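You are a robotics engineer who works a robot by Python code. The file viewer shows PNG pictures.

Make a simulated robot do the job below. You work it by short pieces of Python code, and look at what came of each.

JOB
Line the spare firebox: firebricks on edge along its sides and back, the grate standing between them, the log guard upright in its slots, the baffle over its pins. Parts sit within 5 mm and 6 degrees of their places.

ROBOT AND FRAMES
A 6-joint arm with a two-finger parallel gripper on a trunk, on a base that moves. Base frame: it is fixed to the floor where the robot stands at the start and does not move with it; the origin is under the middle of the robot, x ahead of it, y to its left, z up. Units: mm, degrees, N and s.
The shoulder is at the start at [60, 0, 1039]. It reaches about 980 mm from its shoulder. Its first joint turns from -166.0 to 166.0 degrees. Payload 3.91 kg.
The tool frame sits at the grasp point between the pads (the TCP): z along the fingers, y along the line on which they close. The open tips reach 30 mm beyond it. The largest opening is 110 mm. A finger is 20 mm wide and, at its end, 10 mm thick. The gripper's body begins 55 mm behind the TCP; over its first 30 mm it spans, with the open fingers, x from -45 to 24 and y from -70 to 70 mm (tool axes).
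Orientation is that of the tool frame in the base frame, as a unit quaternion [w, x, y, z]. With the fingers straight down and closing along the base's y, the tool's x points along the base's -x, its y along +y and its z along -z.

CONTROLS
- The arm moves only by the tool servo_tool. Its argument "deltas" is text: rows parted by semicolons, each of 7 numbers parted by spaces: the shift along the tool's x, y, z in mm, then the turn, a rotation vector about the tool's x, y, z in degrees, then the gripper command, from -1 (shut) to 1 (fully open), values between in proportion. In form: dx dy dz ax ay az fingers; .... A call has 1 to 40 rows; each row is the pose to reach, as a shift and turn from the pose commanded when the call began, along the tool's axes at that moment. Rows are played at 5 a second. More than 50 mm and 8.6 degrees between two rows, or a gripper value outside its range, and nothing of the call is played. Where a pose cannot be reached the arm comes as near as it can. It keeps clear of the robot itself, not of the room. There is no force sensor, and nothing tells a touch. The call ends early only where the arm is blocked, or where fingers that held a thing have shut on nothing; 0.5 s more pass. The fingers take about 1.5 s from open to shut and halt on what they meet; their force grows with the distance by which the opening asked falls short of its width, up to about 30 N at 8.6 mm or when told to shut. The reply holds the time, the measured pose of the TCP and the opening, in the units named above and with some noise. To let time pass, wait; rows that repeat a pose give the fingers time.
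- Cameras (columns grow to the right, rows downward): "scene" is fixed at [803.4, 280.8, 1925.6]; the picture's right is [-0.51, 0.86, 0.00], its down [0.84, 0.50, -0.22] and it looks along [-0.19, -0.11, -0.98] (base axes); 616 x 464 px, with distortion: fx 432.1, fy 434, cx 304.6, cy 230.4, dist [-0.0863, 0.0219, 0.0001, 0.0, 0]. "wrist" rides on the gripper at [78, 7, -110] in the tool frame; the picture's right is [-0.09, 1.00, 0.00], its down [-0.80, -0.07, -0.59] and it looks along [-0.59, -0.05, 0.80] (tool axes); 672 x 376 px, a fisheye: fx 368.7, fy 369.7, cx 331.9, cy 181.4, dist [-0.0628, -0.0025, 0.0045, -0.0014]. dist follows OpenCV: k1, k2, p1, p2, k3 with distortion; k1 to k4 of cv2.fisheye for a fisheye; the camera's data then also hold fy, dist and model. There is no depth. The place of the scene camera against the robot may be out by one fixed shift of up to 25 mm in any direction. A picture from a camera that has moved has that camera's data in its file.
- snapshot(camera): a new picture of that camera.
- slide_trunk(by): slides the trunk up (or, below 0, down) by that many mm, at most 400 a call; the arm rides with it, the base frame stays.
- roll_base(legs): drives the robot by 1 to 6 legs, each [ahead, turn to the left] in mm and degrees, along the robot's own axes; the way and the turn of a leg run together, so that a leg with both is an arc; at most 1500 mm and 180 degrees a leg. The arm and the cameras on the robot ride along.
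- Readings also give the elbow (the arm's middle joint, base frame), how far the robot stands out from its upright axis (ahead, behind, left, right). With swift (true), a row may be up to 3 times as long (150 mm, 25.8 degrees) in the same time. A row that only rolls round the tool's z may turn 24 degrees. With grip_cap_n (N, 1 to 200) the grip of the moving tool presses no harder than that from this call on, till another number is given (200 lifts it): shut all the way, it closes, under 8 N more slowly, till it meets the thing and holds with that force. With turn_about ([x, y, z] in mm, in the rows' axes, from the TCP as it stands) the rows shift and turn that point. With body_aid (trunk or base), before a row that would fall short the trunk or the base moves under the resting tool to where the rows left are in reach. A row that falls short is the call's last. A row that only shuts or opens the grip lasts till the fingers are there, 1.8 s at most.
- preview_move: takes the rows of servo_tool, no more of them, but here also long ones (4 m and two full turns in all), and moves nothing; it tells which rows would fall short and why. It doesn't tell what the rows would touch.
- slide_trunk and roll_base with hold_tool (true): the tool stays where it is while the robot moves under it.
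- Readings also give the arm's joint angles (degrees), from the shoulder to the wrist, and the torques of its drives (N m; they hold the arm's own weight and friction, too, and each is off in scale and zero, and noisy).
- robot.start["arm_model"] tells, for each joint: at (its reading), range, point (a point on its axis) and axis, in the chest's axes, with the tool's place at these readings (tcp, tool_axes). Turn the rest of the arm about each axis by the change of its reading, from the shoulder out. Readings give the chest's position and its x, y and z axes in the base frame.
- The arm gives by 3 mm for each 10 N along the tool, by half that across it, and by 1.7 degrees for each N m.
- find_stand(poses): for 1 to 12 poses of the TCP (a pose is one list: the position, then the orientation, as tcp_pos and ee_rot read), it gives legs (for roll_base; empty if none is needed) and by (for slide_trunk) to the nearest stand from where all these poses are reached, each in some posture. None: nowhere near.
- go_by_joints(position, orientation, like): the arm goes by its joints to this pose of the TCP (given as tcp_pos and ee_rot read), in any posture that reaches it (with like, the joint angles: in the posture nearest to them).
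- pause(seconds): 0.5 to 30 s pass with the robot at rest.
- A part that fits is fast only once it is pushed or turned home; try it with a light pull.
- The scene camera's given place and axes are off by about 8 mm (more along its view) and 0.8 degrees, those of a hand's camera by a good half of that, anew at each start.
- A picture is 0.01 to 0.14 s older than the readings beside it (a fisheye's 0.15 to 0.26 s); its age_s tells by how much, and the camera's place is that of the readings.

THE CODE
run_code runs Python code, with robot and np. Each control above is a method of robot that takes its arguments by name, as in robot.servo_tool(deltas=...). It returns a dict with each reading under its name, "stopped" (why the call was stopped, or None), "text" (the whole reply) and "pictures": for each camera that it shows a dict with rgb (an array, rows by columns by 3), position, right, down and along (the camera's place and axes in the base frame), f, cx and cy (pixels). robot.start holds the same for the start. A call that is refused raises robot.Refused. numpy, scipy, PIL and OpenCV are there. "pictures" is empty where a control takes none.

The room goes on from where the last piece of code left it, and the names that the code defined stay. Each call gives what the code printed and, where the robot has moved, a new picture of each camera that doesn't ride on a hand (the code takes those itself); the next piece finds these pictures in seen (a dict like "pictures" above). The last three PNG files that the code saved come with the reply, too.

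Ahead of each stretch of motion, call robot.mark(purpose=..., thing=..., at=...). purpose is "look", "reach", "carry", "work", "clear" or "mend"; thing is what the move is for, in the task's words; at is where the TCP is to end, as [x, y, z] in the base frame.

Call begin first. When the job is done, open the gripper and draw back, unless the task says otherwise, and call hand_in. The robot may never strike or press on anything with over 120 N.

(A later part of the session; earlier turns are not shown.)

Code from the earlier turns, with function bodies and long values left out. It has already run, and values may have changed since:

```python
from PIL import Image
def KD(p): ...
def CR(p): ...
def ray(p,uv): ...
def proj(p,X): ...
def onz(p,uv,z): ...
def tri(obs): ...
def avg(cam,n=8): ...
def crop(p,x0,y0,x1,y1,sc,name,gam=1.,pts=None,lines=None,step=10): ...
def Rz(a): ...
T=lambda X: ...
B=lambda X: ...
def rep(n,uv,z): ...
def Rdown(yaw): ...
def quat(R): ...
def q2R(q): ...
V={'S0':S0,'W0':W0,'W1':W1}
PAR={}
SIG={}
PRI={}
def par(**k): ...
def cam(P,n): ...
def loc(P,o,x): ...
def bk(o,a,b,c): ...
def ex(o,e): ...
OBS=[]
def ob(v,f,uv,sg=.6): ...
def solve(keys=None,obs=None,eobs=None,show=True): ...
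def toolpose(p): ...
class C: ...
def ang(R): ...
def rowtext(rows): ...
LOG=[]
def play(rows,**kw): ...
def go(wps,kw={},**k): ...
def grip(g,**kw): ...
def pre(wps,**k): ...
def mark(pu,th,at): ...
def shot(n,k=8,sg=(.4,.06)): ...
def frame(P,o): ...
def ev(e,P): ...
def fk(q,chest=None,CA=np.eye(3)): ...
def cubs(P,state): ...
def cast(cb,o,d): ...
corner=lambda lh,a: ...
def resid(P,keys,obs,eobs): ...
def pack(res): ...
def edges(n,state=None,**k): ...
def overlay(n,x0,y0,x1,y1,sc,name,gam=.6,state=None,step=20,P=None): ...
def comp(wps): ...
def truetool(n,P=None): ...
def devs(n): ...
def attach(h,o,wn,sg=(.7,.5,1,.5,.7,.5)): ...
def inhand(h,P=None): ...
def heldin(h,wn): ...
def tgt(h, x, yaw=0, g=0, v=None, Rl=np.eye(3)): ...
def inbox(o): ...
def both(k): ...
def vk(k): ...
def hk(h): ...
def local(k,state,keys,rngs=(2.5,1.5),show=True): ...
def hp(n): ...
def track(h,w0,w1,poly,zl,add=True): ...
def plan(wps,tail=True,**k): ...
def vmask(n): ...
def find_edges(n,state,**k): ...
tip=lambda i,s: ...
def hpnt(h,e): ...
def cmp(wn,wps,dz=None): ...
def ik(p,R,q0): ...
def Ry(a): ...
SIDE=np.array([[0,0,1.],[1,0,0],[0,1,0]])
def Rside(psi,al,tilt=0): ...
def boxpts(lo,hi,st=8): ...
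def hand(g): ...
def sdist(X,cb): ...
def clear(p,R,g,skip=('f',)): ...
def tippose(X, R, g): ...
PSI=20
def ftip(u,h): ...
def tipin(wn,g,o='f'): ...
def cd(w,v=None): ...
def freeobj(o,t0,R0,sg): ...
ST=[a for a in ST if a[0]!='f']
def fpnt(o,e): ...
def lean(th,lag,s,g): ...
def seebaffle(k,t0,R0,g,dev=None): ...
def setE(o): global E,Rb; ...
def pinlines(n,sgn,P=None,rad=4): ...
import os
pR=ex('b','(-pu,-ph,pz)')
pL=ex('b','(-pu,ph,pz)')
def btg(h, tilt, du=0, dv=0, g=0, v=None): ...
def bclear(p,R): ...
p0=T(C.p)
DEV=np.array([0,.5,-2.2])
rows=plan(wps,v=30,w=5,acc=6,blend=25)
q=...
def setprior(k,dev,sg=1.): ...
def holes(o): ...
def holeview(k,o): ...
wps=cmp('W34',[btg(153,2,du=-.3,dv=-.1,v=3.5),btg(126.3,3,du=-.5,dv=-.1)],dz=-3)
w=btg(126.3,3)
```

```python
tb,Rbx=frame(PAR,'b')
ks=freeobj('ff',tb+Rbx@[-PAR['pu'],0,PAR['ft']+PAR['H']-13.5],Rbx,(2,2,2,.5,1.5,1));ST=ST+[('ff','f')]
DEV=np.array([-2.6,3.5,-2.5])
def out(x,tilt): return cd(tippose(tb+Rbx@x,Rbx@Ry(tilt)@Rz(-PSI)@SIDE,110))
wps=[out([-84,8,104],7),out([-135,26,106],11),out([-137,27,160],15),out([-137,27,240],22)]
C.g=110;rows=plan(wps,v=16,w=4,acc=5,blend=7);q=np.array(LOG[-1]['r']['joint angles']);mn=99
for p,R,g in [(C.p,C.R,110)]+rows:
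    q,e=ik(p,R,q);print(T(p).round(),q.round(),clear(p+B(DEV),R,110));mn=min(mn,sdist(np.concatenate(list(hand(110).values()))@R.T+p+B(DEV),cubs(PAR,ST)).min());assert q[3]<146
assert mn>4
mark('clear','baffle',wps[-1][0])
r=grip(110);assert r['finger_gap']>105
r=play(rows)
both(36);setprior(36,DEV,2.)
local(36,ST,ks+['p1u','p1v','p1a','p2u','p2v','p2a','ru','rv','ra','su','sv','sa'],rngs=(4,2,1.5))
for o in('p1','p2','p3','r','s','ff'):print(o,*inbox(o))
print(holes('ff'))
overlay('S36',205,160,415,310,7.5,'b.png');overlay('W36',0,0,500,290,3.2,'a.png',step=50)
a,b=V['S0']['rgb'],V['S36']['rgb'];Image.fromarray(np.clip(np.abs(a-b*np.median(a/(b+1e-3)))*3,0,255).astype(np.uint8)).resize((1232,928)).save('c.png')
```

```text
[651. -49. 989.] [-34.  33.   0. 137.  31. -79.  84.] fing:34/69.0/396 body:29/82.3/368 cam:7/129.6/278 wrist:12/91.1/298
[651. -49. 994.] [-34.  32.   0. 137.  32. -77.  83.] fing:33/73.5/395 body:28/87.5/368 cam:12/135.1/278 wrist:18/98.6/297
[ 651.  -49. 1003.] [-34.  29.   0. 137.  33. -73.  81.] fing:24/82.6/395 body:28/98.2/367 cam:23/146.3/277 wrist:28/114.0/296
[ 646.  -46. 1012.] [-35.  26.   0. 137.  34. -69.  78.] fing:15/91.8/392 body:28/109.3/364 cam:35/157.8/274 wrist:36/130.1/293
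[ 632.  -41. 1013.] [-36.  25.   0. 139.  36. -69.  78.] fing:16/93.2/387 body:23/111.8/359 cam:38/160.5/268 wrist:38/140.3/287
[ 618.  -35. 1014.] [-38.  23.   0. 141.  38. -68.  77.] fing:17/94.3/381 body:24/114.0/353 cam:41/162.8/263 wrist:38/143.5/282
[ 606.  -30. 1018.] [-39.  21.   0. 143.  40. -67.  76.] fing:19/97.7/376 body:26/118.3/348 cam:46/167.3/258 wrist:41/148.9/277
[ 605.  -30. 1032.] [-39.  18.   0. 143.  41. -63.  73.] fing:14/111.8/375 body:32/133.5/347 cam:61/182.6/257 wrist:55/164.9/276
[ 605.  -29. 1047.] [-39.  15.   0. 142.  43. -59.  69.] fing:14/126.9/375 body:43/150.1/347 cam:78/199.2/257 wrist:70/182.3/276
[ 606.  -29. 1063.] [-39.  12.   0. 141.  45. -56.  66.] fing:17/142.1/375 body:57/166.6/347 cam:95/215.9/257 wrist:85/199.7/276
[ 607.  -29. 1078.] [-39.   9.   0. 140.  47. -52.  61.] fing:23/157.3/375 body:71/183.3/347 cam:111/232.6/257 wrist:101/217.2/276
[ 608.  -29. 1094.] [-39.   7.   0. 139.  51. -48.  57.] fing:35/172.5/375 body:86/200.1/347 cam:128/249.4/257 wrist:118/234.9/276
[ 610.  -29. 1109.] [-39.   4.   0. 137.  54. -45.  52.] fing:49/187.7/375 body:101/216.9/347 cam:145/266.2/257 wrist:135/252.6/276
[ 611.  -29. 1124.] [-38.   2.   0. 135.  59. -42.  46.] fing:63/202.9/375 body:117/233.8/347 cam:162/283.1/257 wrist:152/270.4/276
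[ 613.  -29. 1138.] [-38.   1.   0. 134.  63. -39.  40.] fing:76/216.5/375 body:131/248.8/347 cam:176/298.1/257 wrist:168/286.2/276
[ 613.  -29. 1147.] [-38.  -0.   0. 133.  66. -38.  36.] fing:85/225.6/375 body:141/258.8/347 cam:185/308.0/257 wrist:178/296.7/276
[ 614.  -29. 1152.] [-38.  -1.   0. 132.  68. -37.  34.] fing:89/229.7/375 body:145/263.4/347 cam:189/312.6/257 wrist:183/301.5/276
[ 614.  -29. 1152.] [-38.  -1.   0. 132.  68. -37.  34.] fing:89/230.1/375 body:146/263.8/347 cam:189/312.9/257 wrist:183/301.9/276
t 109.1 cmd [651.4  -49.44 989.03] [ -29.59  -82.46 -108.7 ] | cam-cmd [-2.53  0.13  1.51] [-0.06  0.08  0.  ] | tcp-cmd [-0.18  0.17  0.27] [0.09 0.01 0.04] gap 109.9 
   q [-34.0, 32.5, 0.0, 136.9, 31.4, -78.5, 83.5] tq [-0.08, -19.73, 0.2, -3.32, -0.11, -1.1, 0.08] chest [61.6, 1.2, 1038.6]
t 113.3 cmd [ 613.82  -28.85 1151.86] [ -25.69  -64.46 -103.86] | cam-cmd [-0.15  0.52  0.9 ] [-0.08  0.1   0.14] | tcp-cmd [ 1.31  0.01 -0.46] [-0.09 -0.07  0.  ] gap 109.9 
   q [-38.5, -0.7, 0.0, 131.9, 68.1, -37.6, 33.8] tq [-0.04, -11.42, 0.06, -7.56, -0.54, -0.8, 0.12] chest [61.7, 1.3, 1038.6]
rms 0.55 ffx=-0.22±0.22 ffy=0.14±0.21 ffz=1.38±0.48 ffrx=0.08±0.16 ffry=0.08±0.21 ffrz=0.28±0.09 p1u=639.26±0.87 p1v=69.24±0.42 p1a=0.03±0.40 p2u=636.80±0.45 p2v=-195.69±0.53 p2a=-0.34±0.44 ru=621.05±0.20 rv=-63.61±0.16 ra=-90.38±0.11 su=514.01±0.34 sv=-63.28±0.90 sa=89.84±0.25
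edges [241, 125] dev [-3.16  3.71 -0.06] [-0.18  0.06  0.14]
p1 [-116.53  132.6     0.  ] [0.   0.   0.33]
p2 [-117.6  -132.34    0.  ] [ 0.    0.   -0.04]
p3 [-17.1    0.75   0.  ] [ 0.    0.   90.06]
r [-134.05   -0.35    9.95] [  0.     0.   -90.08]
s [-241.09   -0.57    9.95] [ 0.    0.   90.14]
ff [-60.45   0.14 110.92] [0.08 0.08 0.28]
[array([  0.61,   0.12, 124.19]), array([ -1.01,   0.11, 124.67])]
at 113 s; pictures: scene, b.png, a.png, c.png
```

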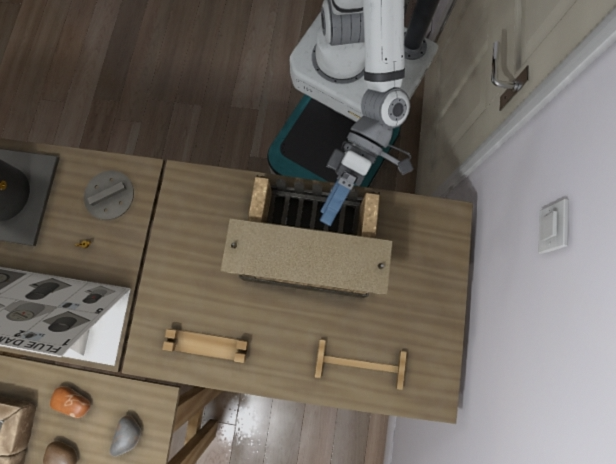

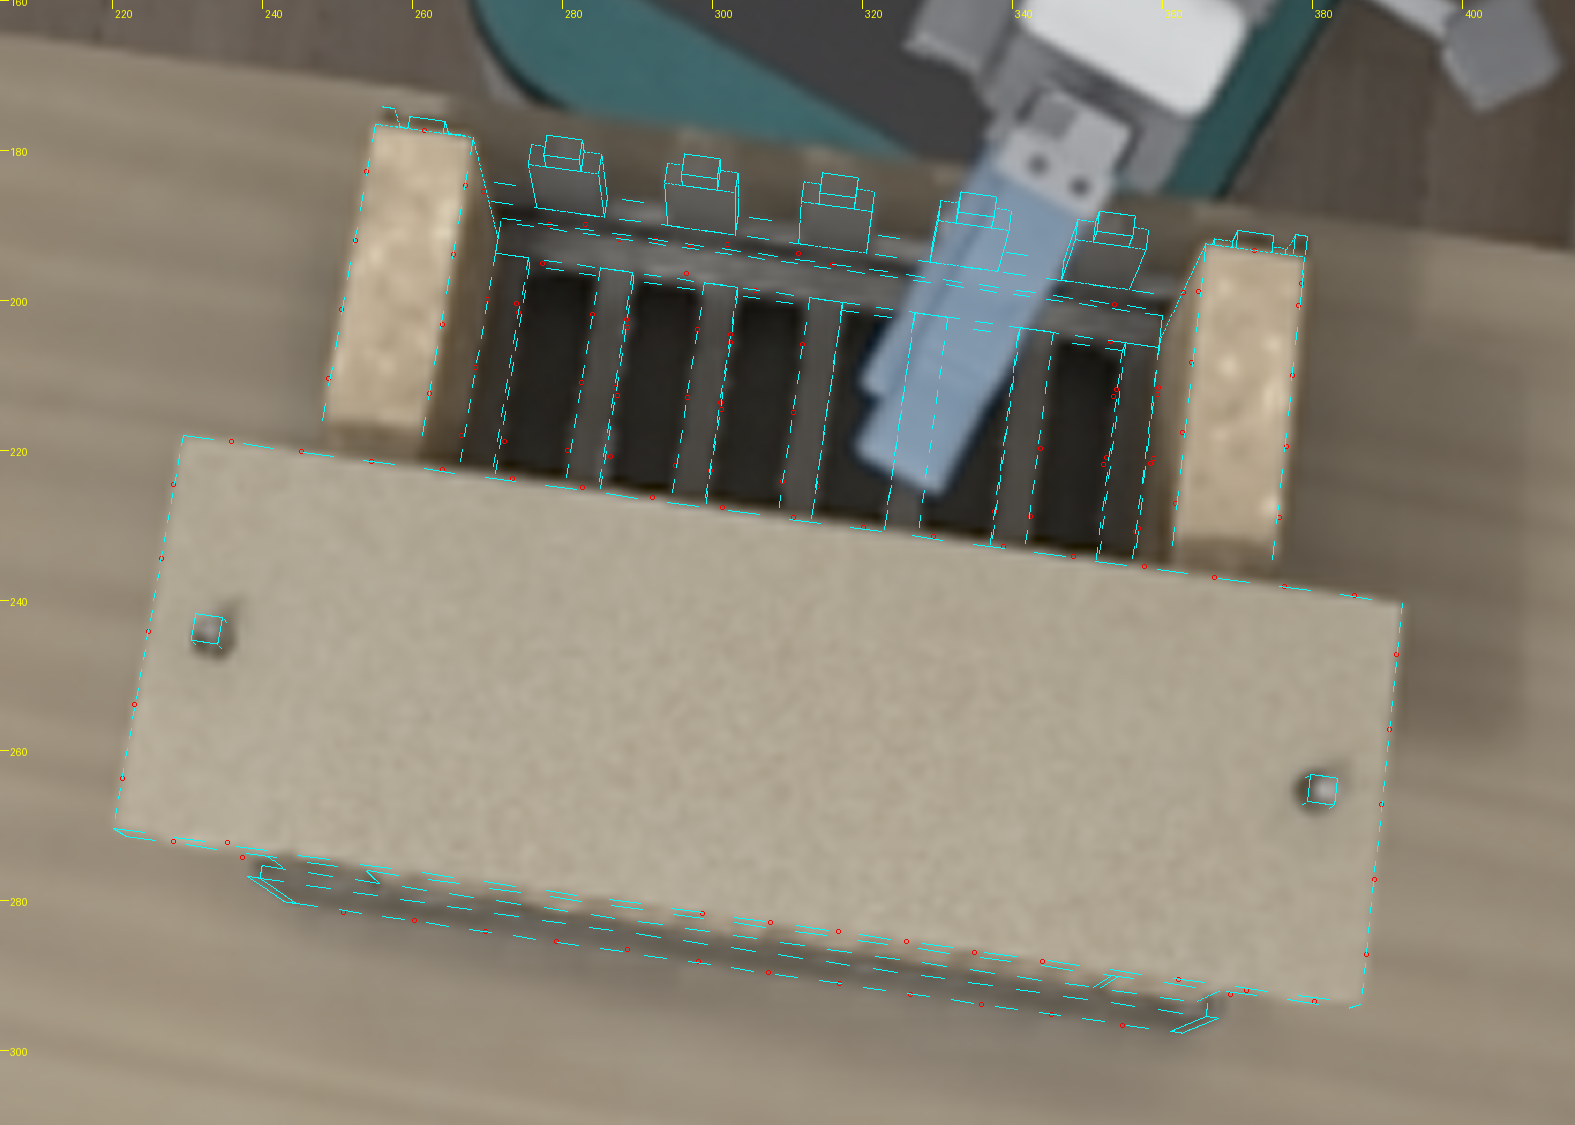

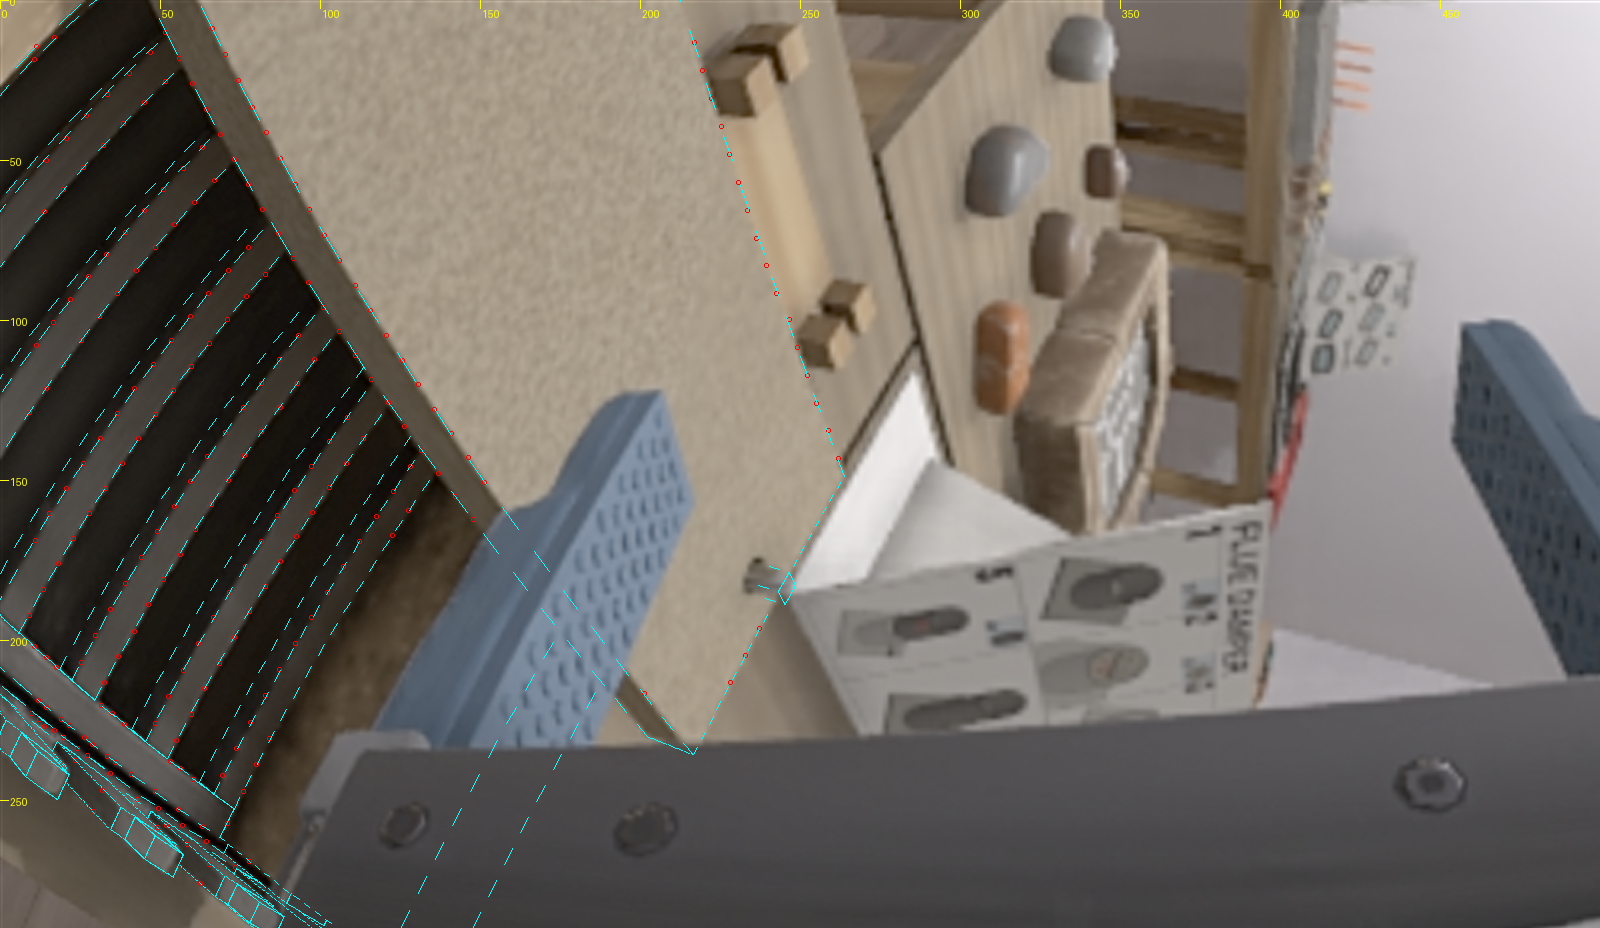

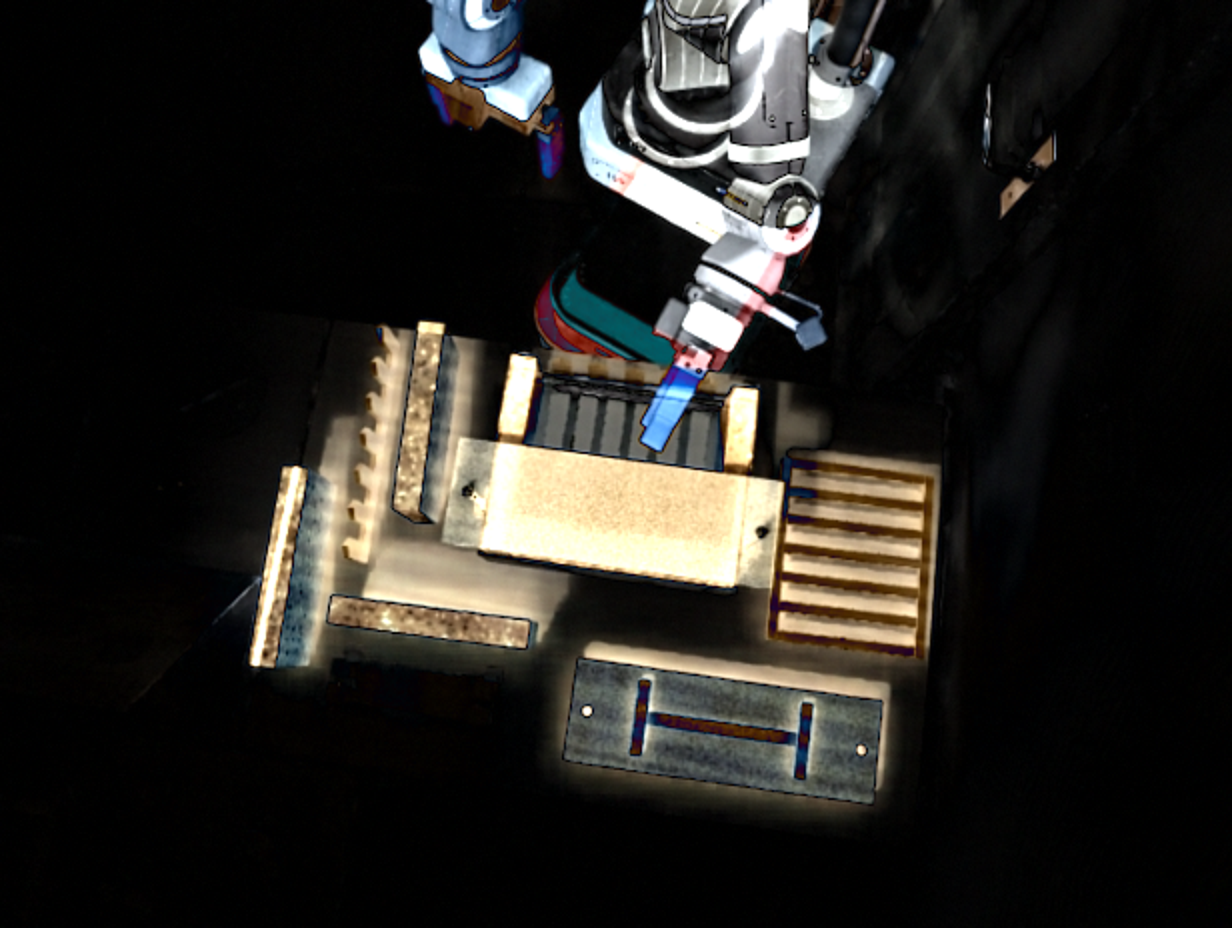

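Request:
hand_in()

```text
Handed in.
```

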